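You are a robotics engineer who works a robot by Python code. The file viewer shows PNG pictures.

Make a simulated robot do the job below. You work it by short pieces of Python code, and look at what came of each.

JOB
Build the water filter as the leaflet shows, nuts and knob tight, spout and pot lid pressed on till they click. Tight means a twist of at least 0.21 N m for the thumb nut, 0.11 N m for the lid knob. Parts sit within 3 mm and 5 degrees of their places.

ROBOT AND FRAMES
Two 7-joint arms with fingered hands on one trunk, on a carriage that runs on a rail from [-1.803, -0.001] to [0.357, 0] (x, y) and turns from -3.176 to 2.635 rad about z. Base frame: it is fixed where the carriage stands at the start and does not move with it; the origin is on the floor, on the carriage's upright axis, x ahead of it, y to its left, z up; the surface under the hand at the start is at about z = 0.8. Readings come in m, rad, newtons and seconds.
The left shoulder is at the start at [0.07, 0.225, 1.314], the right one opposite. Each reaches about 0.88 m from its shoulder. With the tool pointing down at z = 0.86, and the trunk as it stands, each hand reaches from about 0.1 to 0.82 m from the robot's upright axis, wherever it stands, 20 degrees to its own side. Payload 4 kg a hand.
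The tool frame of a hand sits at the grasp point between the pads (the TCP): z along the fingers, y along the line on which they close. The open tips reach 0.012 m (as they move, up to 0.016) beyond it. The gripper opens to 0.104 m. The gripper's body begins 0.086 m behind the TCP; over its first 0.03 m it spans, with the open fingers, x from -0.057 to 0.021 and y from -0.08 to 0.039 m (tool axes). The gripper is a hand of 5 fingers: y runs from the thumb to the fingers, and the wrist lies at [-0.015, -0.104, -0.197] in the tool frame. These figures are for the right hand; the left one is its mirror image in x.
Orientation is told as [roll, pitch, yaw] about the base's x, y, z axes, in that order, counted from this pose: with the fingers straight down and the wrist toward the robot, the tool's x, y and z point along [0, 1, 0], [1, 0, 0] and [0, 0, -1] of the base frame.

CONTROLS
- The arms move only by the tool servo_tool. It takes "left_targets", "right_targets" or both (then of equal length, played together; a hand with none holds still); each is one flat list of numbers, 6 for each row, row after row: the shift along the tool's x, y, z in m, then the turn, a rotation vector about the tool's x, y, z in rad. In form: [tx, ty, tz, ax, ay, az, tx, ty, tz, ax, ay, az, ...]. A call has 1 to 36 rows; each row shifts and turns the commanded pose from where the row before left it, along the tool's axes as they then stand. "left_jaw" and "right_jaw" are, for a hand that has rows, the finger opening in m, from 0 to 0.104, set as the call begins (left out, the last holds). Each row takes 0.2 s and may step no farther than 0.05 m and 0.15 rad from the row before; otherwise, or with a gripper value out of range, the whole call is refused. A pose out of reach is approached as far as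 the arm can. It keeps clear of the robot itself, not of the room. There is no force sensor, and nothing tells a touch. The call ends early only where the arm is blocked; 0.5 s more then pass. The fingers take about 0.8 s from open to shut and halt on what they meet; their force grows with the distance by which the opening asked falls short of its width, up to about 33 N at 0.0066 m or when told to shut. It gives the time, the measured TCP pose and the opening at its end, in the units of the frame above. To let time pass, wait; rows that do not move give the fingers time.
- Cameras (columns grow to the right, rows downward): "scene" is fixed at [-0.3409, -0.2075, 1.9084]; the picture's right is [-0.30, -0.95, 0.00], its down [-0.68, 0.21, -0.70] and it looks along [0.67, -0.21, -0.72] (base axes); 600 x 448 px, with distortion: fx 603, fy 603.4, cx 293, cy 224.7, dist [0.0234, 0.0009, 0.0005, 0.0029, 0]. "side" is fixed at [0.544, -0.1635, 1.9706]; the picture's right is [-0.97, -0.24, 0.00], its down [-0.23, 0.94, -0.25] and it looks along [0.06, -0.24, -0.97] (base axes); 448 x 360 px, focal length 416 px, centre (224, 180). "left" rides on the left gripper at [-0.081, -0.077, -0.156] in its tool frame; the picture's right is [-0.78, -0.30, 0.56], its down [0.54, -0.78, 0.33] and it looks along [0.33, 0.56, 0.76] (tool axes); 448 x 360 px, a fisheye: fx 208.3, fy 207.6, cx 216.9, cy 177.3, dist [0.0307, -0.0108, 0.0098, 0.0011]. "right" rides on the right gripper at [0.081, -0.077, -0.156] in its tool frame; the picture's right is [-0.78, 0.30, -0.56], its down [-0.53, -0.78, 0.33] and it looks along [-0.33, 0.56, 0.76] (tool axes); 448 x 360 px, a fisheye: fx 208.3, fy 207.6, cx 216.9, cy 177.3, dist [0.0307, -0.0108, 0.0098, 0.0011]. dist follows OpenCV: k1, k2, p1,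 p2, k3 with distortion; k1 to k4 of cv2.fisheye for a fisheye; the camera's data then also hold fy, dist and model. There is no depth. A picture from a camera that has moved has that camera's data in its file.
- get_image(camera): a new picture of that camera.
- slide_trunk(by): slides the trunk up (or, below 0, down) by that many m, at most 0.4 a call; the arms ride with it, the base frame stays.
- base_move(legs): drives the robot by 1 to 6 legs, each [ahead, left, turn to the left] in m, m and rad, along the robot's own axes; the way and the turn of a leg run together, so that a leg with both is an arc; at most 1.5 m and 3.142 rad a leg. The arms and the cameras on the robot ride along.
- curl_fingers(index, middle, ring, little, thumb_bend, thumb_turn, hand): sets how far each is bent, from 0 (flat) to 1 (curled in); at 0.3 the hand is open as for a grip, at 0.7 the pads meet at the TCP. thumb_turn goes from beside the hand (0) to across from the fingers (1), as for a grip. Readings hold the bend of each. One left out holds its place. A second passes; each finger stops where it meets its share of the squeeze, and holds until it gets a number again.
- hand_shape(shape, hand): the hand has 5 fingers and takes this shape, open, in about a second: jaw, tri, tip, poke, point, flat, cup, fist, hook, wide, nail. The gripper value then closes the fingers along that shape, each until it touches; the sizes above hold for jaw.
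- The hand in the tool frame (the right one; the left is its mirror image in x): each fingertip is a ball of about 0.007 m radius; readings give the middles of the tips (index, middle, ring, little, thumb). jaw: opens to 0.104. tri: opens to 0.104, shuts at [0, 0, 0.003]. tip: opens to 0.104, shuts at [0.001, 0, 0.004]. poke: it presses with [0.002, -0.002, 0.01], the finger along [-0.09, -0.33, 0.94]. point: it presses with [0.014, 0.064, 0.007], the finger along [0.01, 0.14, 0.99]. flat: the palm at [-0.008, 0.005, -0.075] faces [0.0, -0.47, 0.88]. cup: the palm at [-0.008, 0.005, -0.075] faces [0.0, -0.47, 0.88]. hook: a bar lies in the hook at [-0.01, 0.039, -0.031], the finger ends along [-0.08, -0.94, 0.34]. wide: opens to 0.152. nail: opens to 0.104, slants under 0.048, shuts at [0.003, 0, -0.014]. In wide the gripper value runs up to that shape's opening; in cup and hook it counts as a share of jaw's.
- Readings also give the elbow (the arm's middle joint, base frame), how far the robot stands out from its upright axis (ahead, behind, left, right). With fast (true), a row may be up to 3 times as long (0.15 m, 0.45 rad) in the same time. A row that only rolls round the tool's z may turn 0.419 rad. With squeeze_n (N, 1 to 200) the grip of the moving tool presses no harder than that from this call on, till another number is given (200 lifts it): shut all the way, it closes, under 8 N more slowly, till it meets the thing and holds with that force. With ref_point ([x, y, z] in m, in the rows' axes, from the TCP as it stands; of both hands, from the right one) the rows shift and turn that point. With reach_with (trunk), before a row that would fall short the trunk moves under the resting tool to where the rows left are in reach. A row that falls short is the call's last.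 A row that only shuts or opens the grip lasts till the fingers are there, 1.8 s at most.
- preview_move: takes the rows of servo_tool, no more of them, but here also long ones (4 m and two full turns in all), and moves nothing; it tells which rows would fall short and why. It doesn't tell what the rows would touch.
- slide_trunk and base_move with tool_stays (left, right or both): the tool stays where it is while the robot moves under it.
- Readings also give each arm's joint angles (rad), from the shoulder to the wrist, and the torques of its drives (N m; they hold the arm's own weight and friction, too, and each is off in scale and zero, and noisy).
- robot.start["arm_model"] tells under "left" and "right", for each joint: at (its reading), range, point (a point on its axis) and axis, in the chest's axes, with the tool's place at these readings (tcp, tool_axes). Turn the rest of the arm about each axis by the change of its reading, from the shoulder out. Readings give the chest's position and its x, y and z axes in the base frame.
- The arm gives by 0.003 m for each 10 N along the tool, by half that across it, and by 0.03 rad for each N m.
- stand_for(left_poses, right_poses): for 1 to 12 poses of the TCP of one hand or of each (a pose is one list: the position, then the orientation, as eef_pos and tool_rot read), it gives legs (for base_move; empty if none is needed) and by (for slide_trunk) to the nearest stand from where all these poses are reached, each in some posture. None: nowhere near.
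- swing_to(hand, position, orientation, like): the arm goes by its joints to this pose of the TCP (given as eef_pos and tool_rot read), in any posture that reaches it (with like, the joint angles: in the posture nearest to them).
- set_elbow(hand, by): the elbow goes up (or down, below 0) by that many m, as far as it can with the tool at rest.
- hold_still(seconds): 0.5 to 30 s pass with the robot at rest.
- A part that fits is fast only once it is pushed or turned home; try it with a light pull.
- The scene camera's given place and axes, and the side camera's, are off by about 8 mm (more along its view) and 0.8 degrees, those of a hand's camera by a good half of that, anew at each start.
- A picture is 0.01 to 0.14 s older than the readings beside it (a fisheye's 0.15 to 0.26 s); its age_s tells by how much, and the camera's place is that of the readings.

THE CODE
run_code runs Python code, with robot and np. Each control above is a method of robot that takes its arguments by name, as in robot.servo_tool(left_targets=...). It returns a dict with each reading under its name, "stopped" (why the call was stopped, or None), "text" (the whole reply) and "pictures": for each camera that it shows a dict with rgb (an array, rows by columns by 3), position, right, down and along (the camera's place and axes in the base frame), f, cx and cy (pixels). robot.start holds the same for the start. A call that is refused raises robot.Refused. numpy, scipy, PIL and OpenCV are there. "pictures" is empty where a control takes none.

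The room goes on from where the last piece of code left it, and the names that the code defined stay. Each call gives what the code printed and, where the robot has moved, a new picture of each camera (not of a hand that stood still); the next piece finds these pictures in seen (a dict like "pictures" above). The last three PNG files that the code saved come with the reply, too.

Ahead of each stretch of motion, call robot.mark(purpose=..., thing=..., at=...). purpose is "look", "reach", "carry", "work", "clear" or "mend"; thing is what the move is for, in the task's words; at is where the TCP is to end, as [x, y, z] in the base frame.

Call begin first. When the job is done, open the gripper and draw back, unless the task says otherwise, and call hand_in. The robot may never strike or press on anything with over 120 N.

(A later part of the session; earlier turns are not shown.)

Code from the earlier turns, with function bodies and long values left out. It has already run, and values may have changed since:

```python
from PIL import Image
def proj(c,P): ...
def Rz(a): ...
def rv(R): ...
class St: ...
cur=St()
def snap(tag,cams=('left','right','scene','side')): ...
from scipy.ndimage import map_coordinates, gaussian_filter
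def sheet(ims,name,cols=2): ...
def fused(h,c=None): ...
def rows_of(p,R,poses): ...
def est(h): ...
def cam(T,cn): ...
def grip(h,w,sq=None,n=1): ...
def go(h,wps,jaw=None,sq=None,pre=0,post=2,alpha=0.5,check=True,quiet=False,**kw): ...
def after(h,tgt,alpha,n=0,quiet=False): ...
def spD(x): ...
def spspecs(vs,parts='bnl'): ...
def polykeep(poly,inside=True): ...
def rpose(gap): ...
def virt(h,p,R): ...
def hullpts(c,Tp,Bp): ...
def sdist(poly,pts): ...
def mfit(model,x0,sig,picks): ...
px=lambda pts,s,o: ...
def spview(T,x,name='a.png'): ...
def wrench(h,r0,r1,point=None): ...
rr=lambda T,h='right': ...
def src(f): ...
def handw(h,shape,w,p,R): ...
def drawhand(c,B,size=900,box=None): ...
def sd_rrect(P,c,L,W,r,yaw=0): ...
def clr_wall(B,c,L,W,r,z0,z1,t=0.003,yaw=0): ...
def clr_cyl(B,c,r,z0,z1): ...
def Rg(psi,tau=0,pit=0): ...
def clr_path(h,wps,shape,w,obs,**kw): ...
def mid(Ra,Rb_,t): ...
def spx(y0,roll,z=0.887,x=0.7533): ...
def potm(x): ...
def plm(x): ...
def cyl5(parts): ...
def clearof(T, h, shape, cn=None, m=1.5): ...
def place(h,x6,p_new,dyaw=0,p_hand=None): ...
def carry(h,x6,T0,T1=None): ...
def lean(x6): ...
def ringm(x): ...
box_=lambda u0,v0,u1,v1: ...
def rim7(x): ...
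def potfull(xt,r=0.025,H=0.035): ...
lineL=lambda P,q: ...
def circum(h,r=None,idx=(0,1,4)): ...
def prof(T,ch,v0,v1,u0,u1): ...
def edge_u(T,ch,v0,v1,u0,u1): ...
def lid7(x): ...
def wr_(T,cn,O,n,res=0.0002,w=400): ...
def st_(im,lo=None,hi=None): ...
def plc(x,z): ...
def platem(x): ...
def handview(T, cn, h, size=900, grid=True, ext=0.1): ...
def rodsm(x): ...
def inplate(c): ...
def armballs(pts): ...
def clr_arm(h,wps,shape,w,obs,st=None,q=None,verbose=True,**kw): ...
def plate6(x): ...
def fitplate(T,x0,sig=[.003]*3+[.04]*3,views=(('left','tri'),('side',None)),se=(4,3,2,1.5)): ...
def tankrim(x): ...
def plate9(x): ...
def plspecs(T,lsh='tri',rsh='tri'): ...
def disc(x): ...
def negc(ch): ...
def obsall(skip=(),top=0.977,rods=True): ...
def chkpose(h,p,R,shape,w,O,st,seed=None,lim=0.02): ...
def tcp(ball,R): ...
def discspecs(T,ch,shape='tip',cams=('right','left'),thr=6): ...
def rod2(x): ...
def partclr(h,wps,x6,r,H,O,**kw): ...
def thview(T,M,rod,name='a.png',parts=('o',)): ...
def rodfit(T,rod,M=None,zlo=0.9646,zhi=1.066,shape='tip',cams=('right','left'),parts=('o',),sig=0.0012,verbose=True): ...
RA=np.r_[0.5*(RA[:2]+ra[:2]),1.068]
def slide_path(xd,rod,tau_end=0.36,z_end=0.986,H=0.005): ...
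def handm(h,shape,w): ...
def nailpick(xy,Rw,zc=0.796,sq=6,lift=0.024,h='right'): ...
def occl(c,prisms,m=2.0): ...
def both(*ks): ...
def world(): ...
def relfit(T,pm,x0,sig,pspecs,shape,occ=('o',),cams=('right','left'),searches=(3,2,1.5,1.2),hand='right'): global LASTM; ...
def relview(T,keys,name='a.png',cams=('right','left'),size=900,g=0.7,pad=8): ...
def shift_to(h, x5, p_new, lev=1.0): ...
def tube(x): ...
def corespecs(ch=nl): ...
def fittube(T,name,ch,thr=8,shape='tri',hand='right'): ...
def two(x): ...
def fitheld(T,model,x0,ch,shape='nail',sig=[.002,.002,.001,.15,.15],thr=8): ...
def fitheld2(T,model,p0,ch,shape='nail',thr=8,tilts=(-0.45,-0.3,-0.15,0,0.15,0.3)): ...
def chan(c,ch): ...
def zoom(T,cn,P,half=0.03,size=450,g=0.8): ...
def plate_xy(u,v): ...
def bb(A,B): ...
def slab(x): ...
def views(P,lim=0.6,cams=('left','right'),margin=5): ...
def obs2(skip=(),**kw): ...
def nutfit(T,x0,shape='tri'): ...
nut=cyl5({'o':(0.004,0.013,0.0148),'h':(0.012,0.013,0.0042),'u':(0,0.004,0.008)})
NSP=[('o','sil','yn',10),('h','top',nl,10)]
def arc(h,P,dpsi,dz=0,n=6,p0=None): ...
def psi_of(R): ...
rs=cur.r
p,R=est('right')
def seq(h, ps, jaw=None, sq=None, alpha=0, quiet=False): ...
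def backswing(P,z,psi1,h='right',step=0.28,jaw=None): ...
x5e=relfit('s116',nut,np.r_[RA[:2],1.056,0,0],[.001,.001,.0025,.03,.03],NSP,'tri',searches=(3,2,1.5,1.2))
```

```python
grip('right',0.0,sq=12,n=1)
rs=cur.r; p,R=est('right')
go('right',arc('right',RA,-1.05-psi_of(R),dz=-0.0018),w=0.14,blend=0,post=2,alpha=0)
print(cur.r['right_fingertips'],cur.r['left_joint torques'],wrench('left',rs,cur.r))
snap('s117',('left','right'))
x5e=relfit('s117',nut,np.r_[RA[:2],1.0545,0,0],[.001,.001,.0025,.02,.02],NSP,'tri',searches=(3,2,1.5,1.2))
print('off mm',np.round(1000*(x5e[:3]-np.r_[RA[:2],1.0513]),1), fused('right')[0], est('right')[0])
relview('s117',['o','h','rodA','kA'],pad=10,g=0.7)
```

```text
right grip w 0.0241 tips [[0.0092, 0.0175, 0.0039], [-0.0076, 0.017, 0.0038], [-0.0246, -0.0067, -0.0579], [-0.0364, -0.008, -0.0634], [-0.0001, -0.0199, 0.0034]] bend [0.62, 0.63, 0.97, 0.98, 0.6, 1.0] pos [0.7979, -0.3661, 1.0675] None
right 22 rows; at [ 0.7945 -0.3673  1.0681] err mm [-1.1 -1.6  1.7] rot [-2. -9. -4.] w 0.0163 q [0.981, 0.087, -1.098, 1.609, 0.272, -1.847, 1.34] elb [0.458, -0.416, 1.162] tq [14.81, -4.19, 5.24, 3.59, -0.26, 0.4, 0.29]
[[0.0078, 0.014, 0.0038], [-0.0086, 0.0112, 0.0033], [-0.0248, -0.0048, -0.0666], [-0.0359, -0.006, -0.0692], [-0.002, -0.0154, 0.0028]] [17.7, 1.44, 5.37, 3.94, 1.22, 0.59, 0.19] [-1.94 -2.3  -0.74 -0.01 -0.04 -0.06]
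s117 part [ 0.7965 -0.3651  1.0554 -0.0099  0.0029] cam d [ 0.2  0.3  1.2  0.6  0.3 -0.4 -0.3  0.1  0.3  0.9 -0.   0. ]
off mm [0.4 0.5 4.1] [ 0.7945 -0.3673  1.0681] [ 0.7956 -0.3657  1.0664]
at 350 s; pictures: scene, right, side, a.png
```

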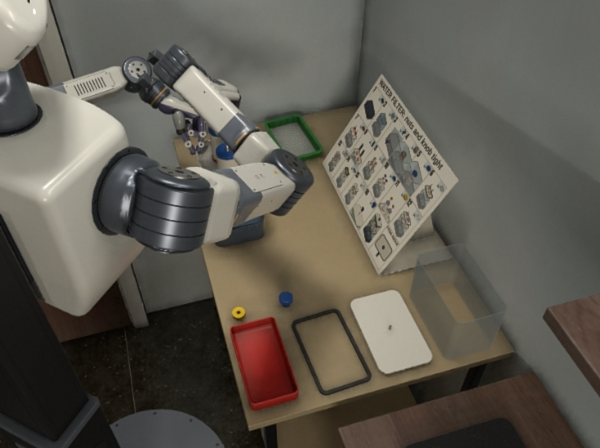

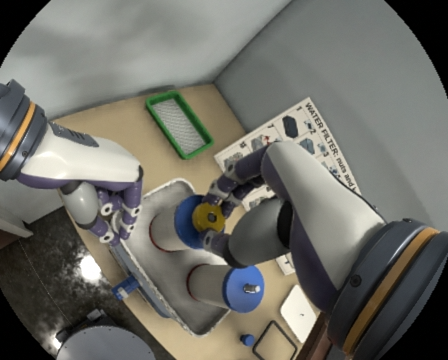

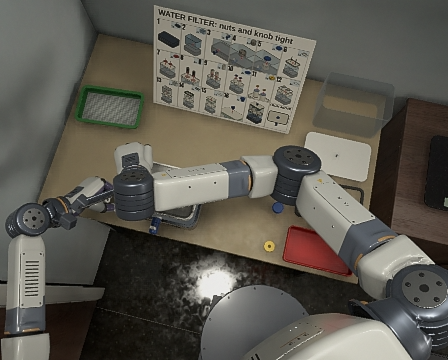

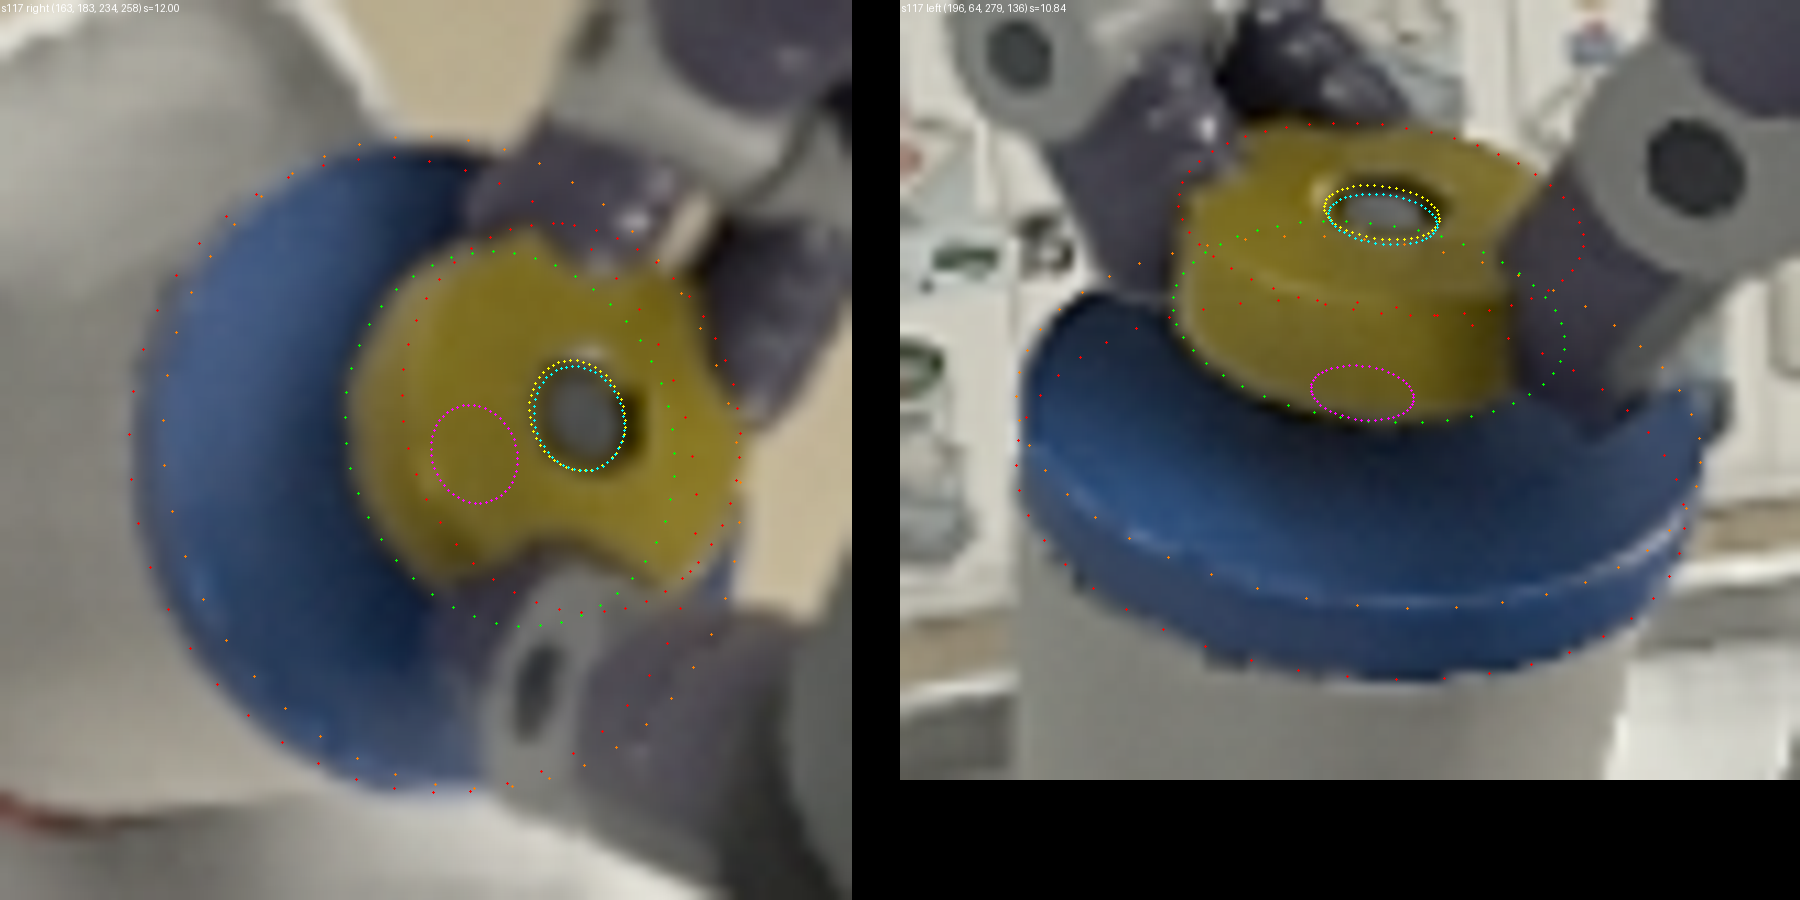

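```python
STK=[]
def stroke(P,marks,dz,sq=12,base=None,lim=0.3,w=0.14,tag=None):
    grip('right',0.0,sq=sq,n=1); out=[]; p,R=est('right'); s0=psi_of(R); tot=s0-marks[-1]
    for i,m in enumerate(marks):
        d=m-psi_of(est('right')[1])
        go('right',arc('right',P,d,dz=dz*abs(d)/tot,n=3),w=w,blend=0,acc=1,post=0,alpha=0,quiet=True)
        r={k:v for k,v in cur.r.items() if k not in('pictures','text')}; out.append(r)
        wr=wrench('right',base[i],r) if base else None
        print('psi %.2f'%m,'tq',r['right_joint torques'],'w',r['right_gripper_width'],'yaw',r['right_tool_rot'][2],'pos',r['right_eef_pos'],'left',r['left_joint torques'][:3],wr)
        if cur.r['stopped'] or (base and -wr[5]>lim): break
    STK.append(out); return out
MK=[0.85,0.2,-0.45,-1.05]
grip('right',0.046,n=1)
backswing(RA,1.0672,1.5)
base1=stroke(RA,MK,-0.001)
snap('s118',('left','right'))
x5e=relfit('s118',nut,np.r_[RA[:2],1.0545,0,0],[.0005,.0005,.0025,.005,.005],NSP,'tri',searches=(3,2,1.5,1.2))
print('off mm',np.round(1000*(x5e[:3]-np.r_[RA[:2],1.0513]),1))
relview('s118',['o','h','rodA','kA'],pad=10,g=0.7)
```

```text
right grip w 0.0466 tips [[0.0093, 0.0302, 0.0038], [-0.0092, 0.0307, 0.0036], [-0.0244, -0.0075, -0.0561], [-0.0358, -0.0081, -0.0622], [-0.0011, -0.0317, 0.0026]] bend [0.52, 0.52, 0.95, 0.96, 0.51, 1.0] pos [0.7959, -0.367, 1.0672] None
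right 13 rows; at [ 0.7972 -0.3661  1.0679] err mm [ 1.1 -0.6  0.7] rot [ 5. -3.  5.] w 0.0469 q [1.223, 0.066, -1.068, 0.878, 1.653, -1.66, -1.496] elb [0.4859, -0.4346, 1.2378] tq [19.73, -1.85, 5.77, 4.1, 0.63, 0.19, 0.25]
right grip w 0.0228 tips [[0.0083, 0.0191, 0.0033], [-0.0082, 0.0184, 0.0038], [-0.0252, -0.0062, -0.0574], [-0.0356, -0.0084, -0.0634], [0.0, -0.0175, 0.003]] bend [0.6, 0.61, 0.96, 0.97, 0.62, 1.0] pos [0.7986, -0.3661, 1.0671] None
psi 0.85 tq [18.02, -1.28, 7.33, 4.09, 0.5, 0.81, 0.27] w 0.0213 yaw 0.853 pos [0.7966, -0.3668, 1.0662] left [17.97, 3.14, 5.76] None
psi 0.20 tq [16.89, -1.25, 7.95, 3.83, -0.22, 0.91, 0.2] w 0.0205 yaw 0.195 pos [0.7948, -0.3667, 1.0674] left [17.81, 1.85, 5.03] None
psi -0.45 tq [15.57, -2.9, 7.04, 3.27, -0.3, 0.78, 0.25] w 0.0187 yaw -0.45 pos [0.7954, -0.3684, 1.0674] left [18.34, 2.65, 5.43] None
psi -1.05 tq [15.58, -3.69, 6.64, 3.21, -0.87, 0.83, 0.36] w 0.0147 yaw -1.051 pos [0.794, -0.3671, 1.0658] left [17.78, 2.19, 5.59] None
s118 part [ 0.7966 -0.3656  1.0548  0.      0.0006] cam d [ 0.9  0.2 -0.   0.1 -3.1 -0.7  0.5 -0.4  0.6 -0.4  1.   2.4]
off mm [ 0.4 -0.   3.5]
at 362 s; pictures: scene, side, a.png
```

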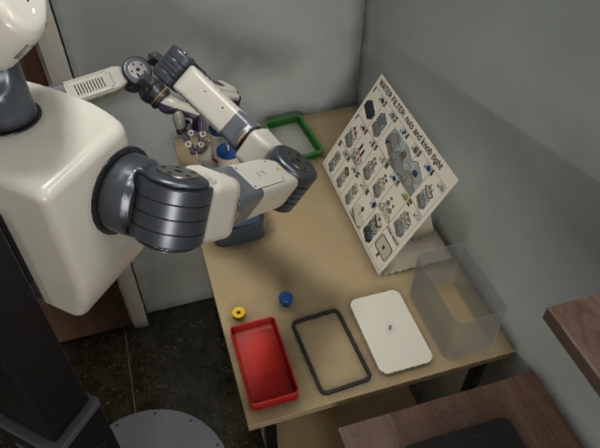

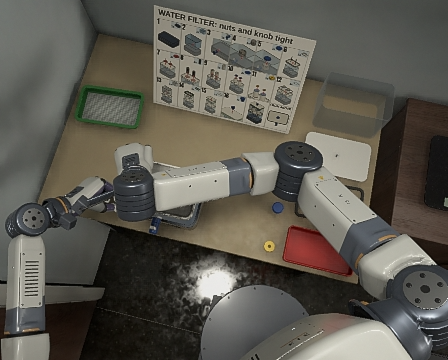

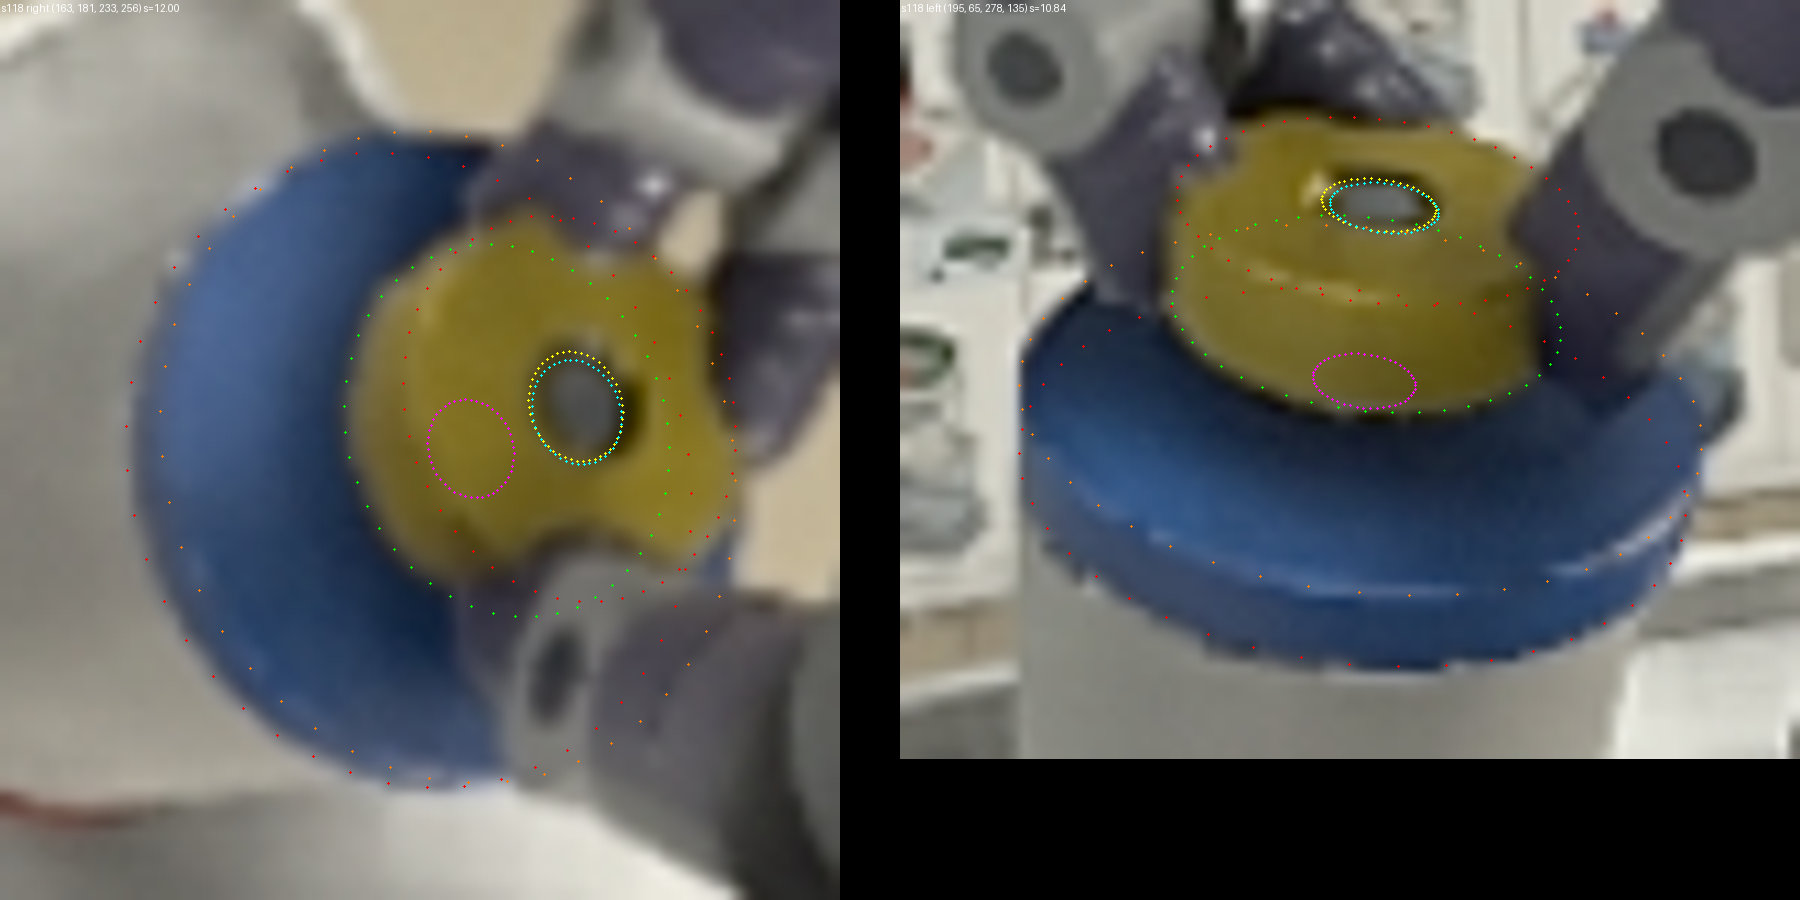

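```python
def nutz(T,P,z0):
    x=relfit(T,nut,np.r_[P[:2],z0,0,0],[.0005,.0005,.0025,.005,.005],NSP,'tri',searches=(3,2,1.5,1.2)); print('nut bottom above cap mm',round(1000*(x[2]-1.0513),2)); return x
def cycle(P,z,base,tag,psi1=1.75,marks=None,**kw):
    grip('right',0.046,n=1)
    backswing(P,z,psi1)
    out=stroke(P,marks or MK,-0.0008,base=base,**kw)
    return out
o=cycle(RA,1.0666,base1,'s119')
snap('s119',('left','right')); x5e=nutz('s119',RA,1.054); relview('s119',['o','h','rodA','kA'],pad=10,g=0.7)
```

```text
right grip w 0.0448 tips [[0.0094, 0.0303, 0.0041], [-0.0081, 0.0318, 0.004], [-0.0249, -0.0067, -0.0581], [-0.0366, -0.0083, -0.0625], [-0.0001, -0.0308, 0.0033]] bend [0.52, 0.51, 0.96, 0.97, 0.53, 1.0] pos [0.7946, -0.3664, 1.0664] None
right 14 rows; at [ 0.7937 -0.3674  1.0661] err mm [-2.4 -1.8 -0.5] rot [0. 2. 2.] w 0.0457 q [1.285, -0.026, -1.126, 0.695, 1.674, -1.787, -1.772] elb [0.511, -0.418, 1.2556] tq [20.17, -2.71, 5.31, 3.43, 0.65, -0.11, 0.26]
right grip w 0.0194 tips [[0.0089, 0.0135, 0.0042], [-0.0085, 0.0188, 0.0039], [-0.0258, -0.0053, -0.0606], [-0.0361, -0.0084, -0.0657], [0.0006, -0.0169, 0.0028]] bend [0.65, 0.61, 0.98, 0.99, 0.63, 1.0] pos [0.7936, -0.3668, 1.0655] None
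psi 0.85 tq [19.42, -1.63, 7.64, 3.34, 0.02, 0.84, 0.11] w 0.0174 yaw 0.847 pos [0.7947, -0.3644, 1.0661] left [17.11, 3.55, 4.74] [ 1.54 -1.7   0.59 -0.16  0.21  0.14]
psi 0.20 tq [17.91, 0.36, 9.03, 2.42, -0.78, 0.62, 0.05] w 0.0175 yaw 0.191 pos [0.7963, -0.3631, 1.0652] left [16.7, 4.23, 4.35] [-0.21 -3.89  1.24  0.11  0.14  0.12]
psi -0.45 tq [16.89, 0.2, 8.02, 2.61, -1.17, -0.28, 0.09] w 0.0175 yaw -0.457 pos [0.7988, -0.3633, 1.0654] left [16.66, 4.5, 4.76] [-4.35 -4.3   2.78 -0.11 -0.07 -0.1 ]
psi -1.05 tq [16.47, -2.38, 6.56, 3.22, -0.64, -0.55, 0.13] w 0.0166 yaw -1.052 pos [0.7979, -0.3635, 1.066] left [17.35, 5.53, 5.67] [-6.49 -0.47  2.86  0.04  0.14 -0.05]
s119 part [ 0.7961 -0.3654  1.054  -0.0004  0.0001] cam d [-0.7 -0.1  0.5 -0.6  0.5 -1.9 -0.8 -0.1  0.6  0.2  0.3 -0.4]
nut bottom above cap mm 2.7
at 375 s; pictures: scene, right, side, a.png
```

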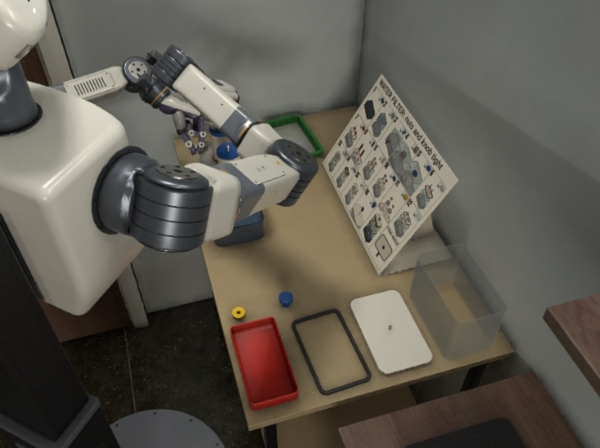

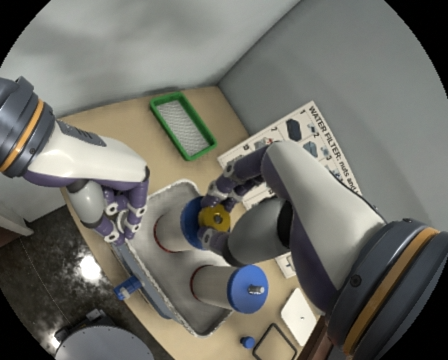

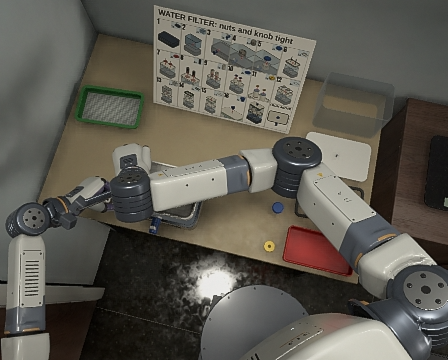

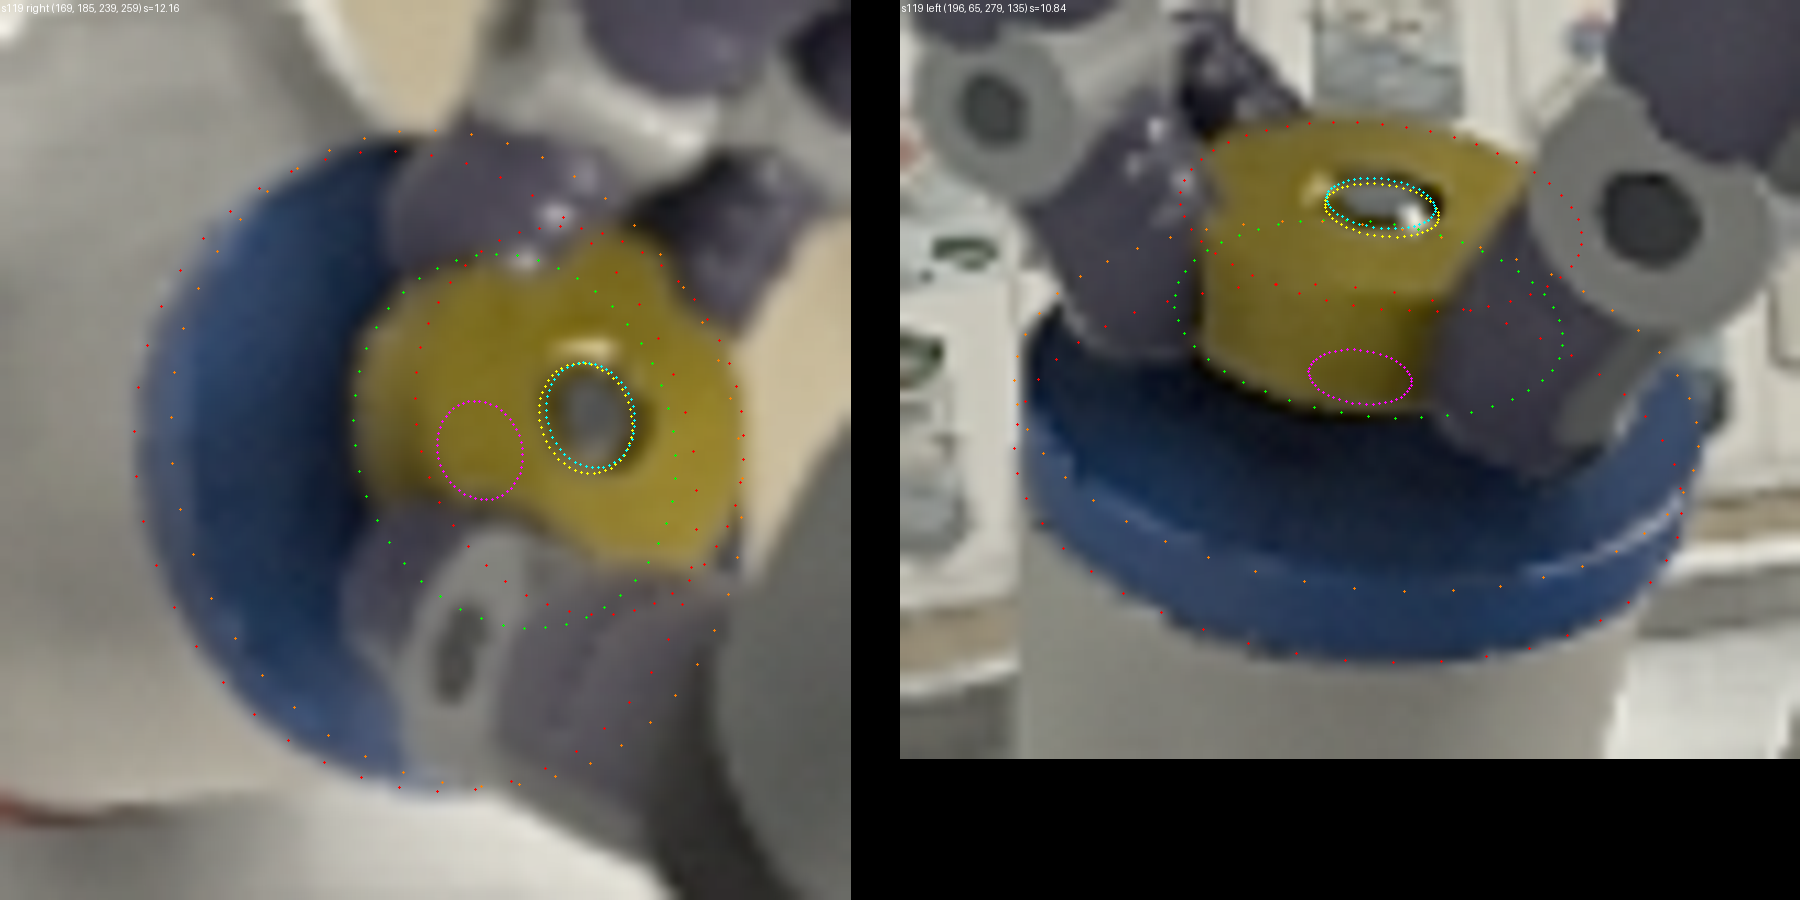

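```python
def backswing(P,z,psi1,h='right',step=0.3,jaw=None,alpha=0):
    p,R=est(h); s0=psi_of(R); d=np.sign(psi1-s0); pc=np.r_[P[:2],z]
    ps=[(pc,Rg(s0+d*0.12))] if np.linalg.norm(rv(R@Rg(s0).T))<0.05 else [(p+(pc-p)*0.5,mid(R,Rg(s0+d*0.12),0.5)),(pc,Rg(s0+d*0.12))]
    rest=psi1-s0-d*0.12
    n=int(np.ceil(abs(rest)/step))+1; w_=np.minimum(1,(n-np.arange(n))*0.4); w_=np.cumsum(w_)/w_.sum()
    ps+=[(pc,Rg(s0+d*0.12+rest*t)) for t in w_]
    return seq(h,ps,jaw=jaw,alpha=alpha)
PA=np.array(RA[:2])+[0.0006,0.0004]
o=cycle(PA,1.0658,base1,'s120',psi1=1.7)
snap('s120',('left','right')); x5e=nutz('s120',RA,1.0533); relview('s120',['o','h','rodA','kA'],pad=10,g=0.7)
```

```text
right grip w 0.0468 tips [[0.0084, 0.0303, 0.0042], [-0.0082, 0.0299, 0.0042], [-0.0249, -0.0063, -0.0562], [-0.0362, -0.0082, -0.0618], [0.0003, -0.0307, 0.0029]] bend [0.52, 0.52, 0.95, 0.96, 0.52, 1.0] pos [0.7975, -0.364, 1.0654] None
right 11 rows; at [ 0.7961 -0.3647  1.0662] err mm [-0.6  0.4  0.4] rot [-3. -1.  1.] w 0.0468 q [1.285, -0.003, -1.152, 0.737, 1.709, -1.742, -1.71] elb [0.5066, -0.4224, 1.2575] tq [20.29, -2.24, 5.15, 3.16, 0.64, -0.11, 0.27]
right grip w 0.0249 tips [[0.0088, 0.0158, 0.0028], [-0.0084, 0.0156, 0.0041], [-0.0253, -0.0069, -0.0561], [-0.0362, -0.0082, -0.0618], [0.0004, -0.0218, 0.0028]] bend [0.63, 0.63, 0.95, 0.97, 0.59, 1.0] pos [0.7971, -0.364, 1.0657] None
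psi 0.85 tq [16.36, -1.93, 6.87, 4.09, 0.94, 0.15, 0.39] w 0.0156 yaw 0.847 pos [0.7985, -0.3655, 1.0671] left [17.68, 4.01, 5.62] [-2.51  1.13 -0.7   0.13  0.09  0.06]
psi 0.20 tq [15.23, -2.72, 6.72, 4.69, 0.66, 0.6, 0.41] w 0.0152 yaw 0.197 pos [0.798, -0.3655, 1.0678] left [17.94, 4.26, 6.18] [-1.91  3.34 -1.25  0.06  0.08 -0.08]
psi -0.45 tq [15.36, -4.79, 6.25, 4.79, 0.23, 0.96, 0.45] w 0.0149 yaw -0.456 pos [0.7974, -0.3655, 1.0675] left [19.23, 2.69, 5.82] [-1.23  4.01  0.44 -0.18 -0.11 -0.23]
psi -1.05 tq [15.23, -5.06, 6.57, 3.94, -0.25, 1.18, 0.35] w 0.0136 yaw -1.059 pos [0.7959, -0.3661, 1.0675] left [17.3, 1.39, 5.73] [0.28 2.46 0.12 0.17 0.05 0.07]
s120 part [ 0.7966 -0.3657  1.0528  0.0002  0.0006] cam d [ 0.7  0.5  0.8  1.3 -1.4 -0.4  0.3  0.3  0.1  1.1 -0.6  0.3]
nut bottom above cap mm 1.55
at 386 s; pictures: scene, right, side, a.png
```

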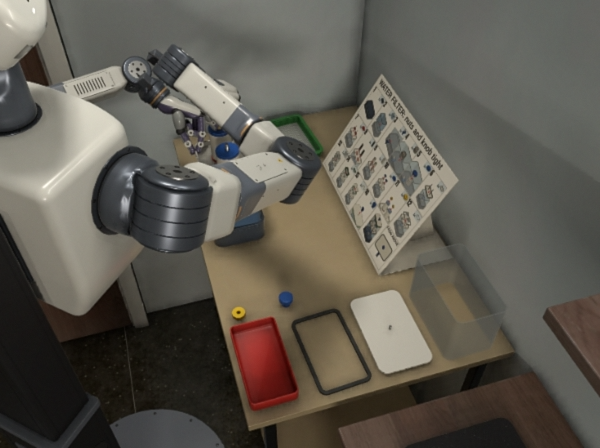

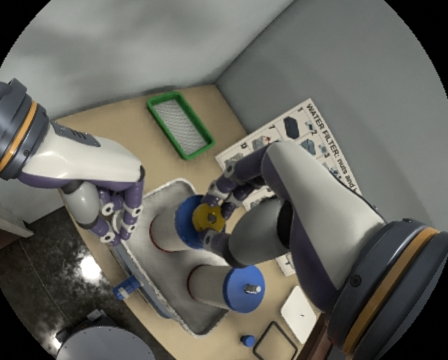

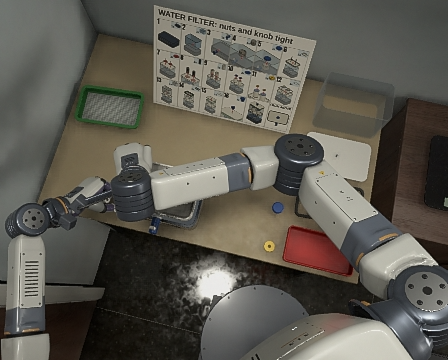

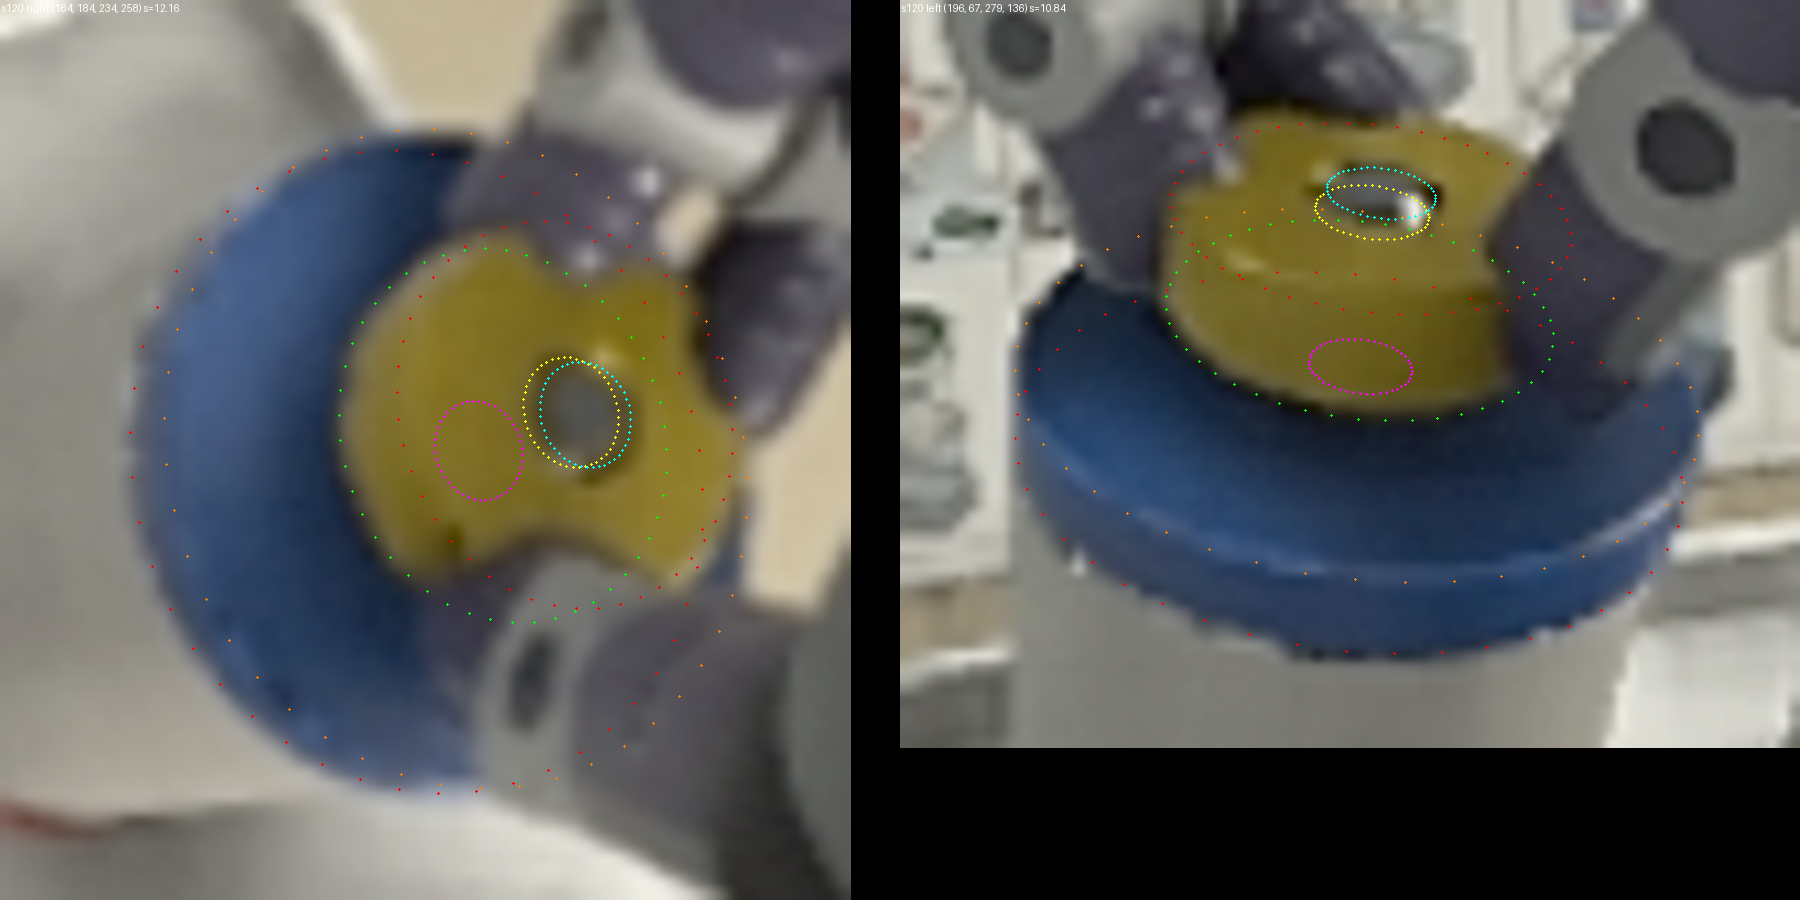

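```python
def edge_z(T,P,r,z0,z1,ch,sign,az=0):
    # height at which the front outline of radius r crosses, from the left camera
    c=cam(T,'left'); d=c['position'][:2]-P[:2]; a0=np.arctan2(d[1],d[0]); zs=np.arange(z0,z1,0.00005); out=[]
    for a in a0+az+np.linspace(-0.35,0.35,9):
        q=proj(c,np.c_[np.full(len(zs),P[0]+r*np.cos(a)),np.full(len(zs),P[1]+r*np.sin(a)),zs]); v=sign*map_coordinates(chan(c,ch),[q[:,1],q[:,0]],order=1)
        lo,hi=v[:10].mean(),v[-10:].mean(); out.append(zs[0]+0.00005*np.sum(1-np.clip((v-lo)/(hi-lo),0,1)))
    return np.median(out)
for T in ('s114','s115','s117','s118','s119','s120'):
    zc_=edge_z(T,np.array(RA[:2]),0.0267,1.042,1.048,'bn',1); zn=edge_z(T,np.array(RA[:2]),0.0148,1.053,1.063,(1,1,-2),1,az=-0.1)
    print(T,'cap bottom %.5f nut head bottom %.5f diff %.2f'%(zc_,zn,1000*(zn-zc_)))
sheet([Image.fromarray((255*(cam(T,'left')['rgb']/255.)**0.7).astype(np.uint8)).crop((205,62,275,122)).resize((630,540),Image.BICUBIC) for T in ('s114','s115','s117','s118','s119','s120')],'a.png',cols=3)
```

```text
s114 cap bottom 1.04545 nut head bottom 1.05995 diff 14.49
s115 cap bottom 1.04540 nut head bottom 1.05969 diff 14.29
s117 cap bottom 1.04513 nut head bottom 1.05887 diff 13.74
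s118 cap bottom 1.04563 nut head bottom 1.05890 diff 13.27
s119 cap bottom 1.04580 nut head bottom 1.05911 diff 13.31
s120 cap bottom 1.04449 nut head bottom 1.05720 diff 12.72
at 386 s; pictures: a.png
```

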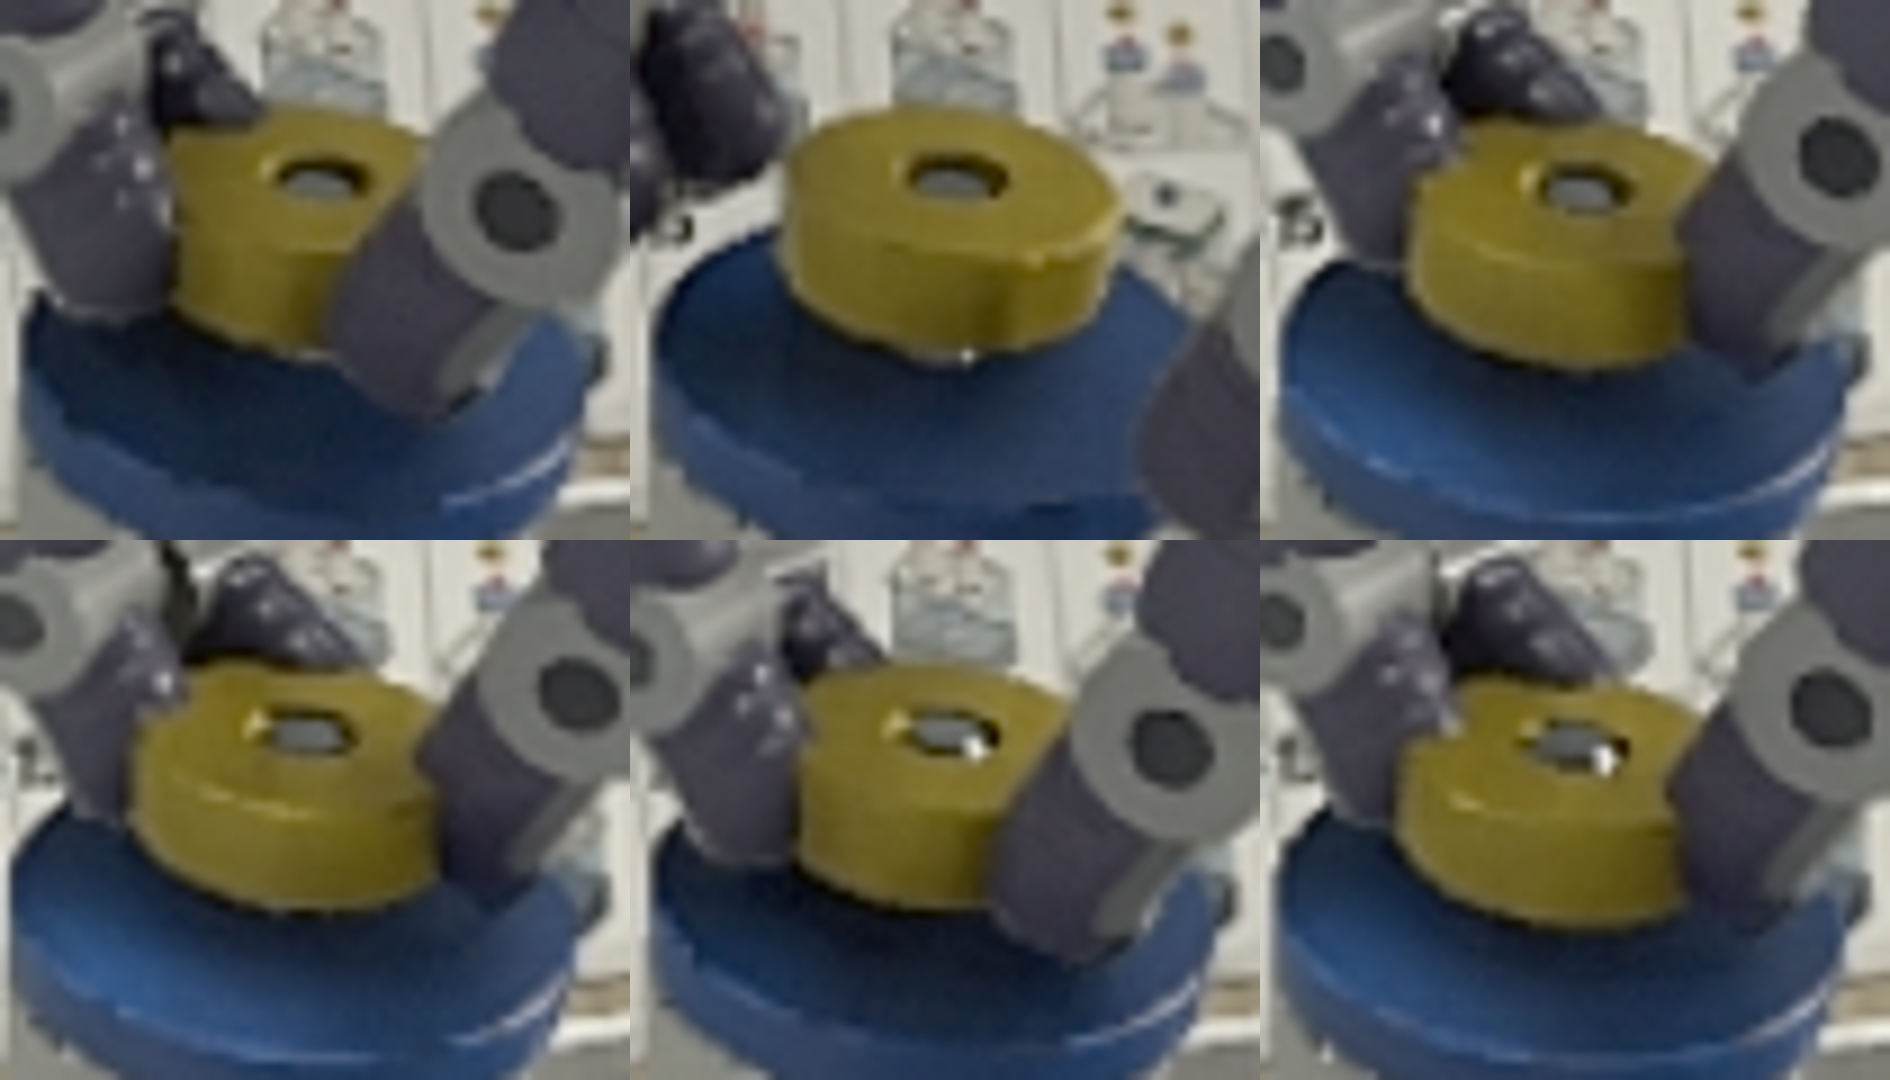

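```python
def rd(): return {k:v for k,v in cur.r.items() if k not in('pictures','text')}
def gap(T,P):
    P=np.array(P[:2]); zc_=edge_z(T,P,0.0267,1.042,1.048,'bn',1); zn=edge_z(T,P,0.0148,1.052,1.063,(1,1,-2),1,az=-0.1); return round(1000*(zn-zc_),2)
def release(P,tag):
    r1=rd(); cur.r=robot.servo_tool(right_targets=[0.]*6,right_jaw=0.046); w_=wrench('right',cur.r,r1,point=np.r_[P[:2],1.063])
    snap(tag,('left','right')); print(tag,'released wrench',w_,'dq7 %.2f'%(r1['right_joint torques'][6]-cur.r['right_joint torques'][6]),'w',r1['right_gripper_width'],'gap',gap(tag,P),'pos',r1['right_eef_pos'],cur.r['right_eef_pos']); return w_
def turn(P,psi1,dz,step=0.2,sq=12,close=True):
    if close: cur.r=robot.servo_tool(right_targets=[0.]*6,right_jaw=0.0,squeeze_n=sq)
    p,R=est('right'); s0=psi_of(R); n=int(np.ceil(abs(psi1-s0)/step))+1; k=np.arange(n); w_=np.minimum(1,np.minimum((k+1)*0.5,(n-k)*0.5)); w_=np.cumsum(w_)/w_.sum()
    ps=[(p+[0,0,dz],Rg(s0+(psi1-s0)*t)) for t in w_]
    ps[0]=(ps[0][0],Rg(s0+np.sign(psi1-s0)*min(0.14,abs(psi1-s0)*w_[0])))
    return seq('right',ps,quiet=True)
release(RA,'s121')
for i,z in enumerate((1.0650,1.0646)):
    backswing(PA,z,1.7); turn(PA,-1.15,-0.0003); release(RA,'s12%d'%(2+i))
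sheet([Image.fromarray((255*(cam(T,'left')['rgb']/255.)**0.7).astype(np.uint8)).crop((205,62,275,132)).resize((630,630),Image.BICUBIC) for T in ('s121','s122','s123')],'a.png',cols=3)
```

```text
s121 released wrench [ 4.28  2.24 -3.29  0.06 -0.04  0.03] dq7 0.16 w 0.0136 gap 12.81 pos [0.7959, -0.3661, 1.0675] [0.7985, -0.3642, 1.0669]
right 11 rows; at [ 0.7972 -0.366   1.0673] err mm [ 0.5 -0.9  2.3] rot [-1. -3. -1.] w 0.0475 q [1.295, -0.002, -1.173, 0.731, 1.731, -1.735, -1.716] elb [0.5076, -0.4249, 1.2597] tq [20.24, -2.3, 5.54, 3.06, 0.6, -0.06, 0.26]
s122 released wrench [ 0.4  -0.49 -2.61  0.02  0.14 -0.03] dq7 -0.06 w 0.0223 gap 12.31 pos [0.7977, -0.3653, 1.0657] [0.7977, -0.3652, 1.0655]
right 12 rows; at [ 0.7964 -0.3648  1.0665] err mm [-0.3  0.4  1.9] rot [ 1. -5. -4.] w 0.0468 q [1.297, 0.009, -1.196, 0.745, 1.756, -1.717, -1.71] elb [0.5029, -0.4259, 1.2616] tq [20.19, -2.46, 5.6, 2.94, 0.63, 0.0, 0.14]
s123 released wrench [ 1.96  4.32 -2.84 -0.1  -0.19  0.02] dq7 0.13 w 0.0118 gap 12.22 pos [0.7964, -0.3666, 1.0672] [0.7979, -0.3647, 1.0649]
at 406 s; pictures: scene, right, side, a.png
```

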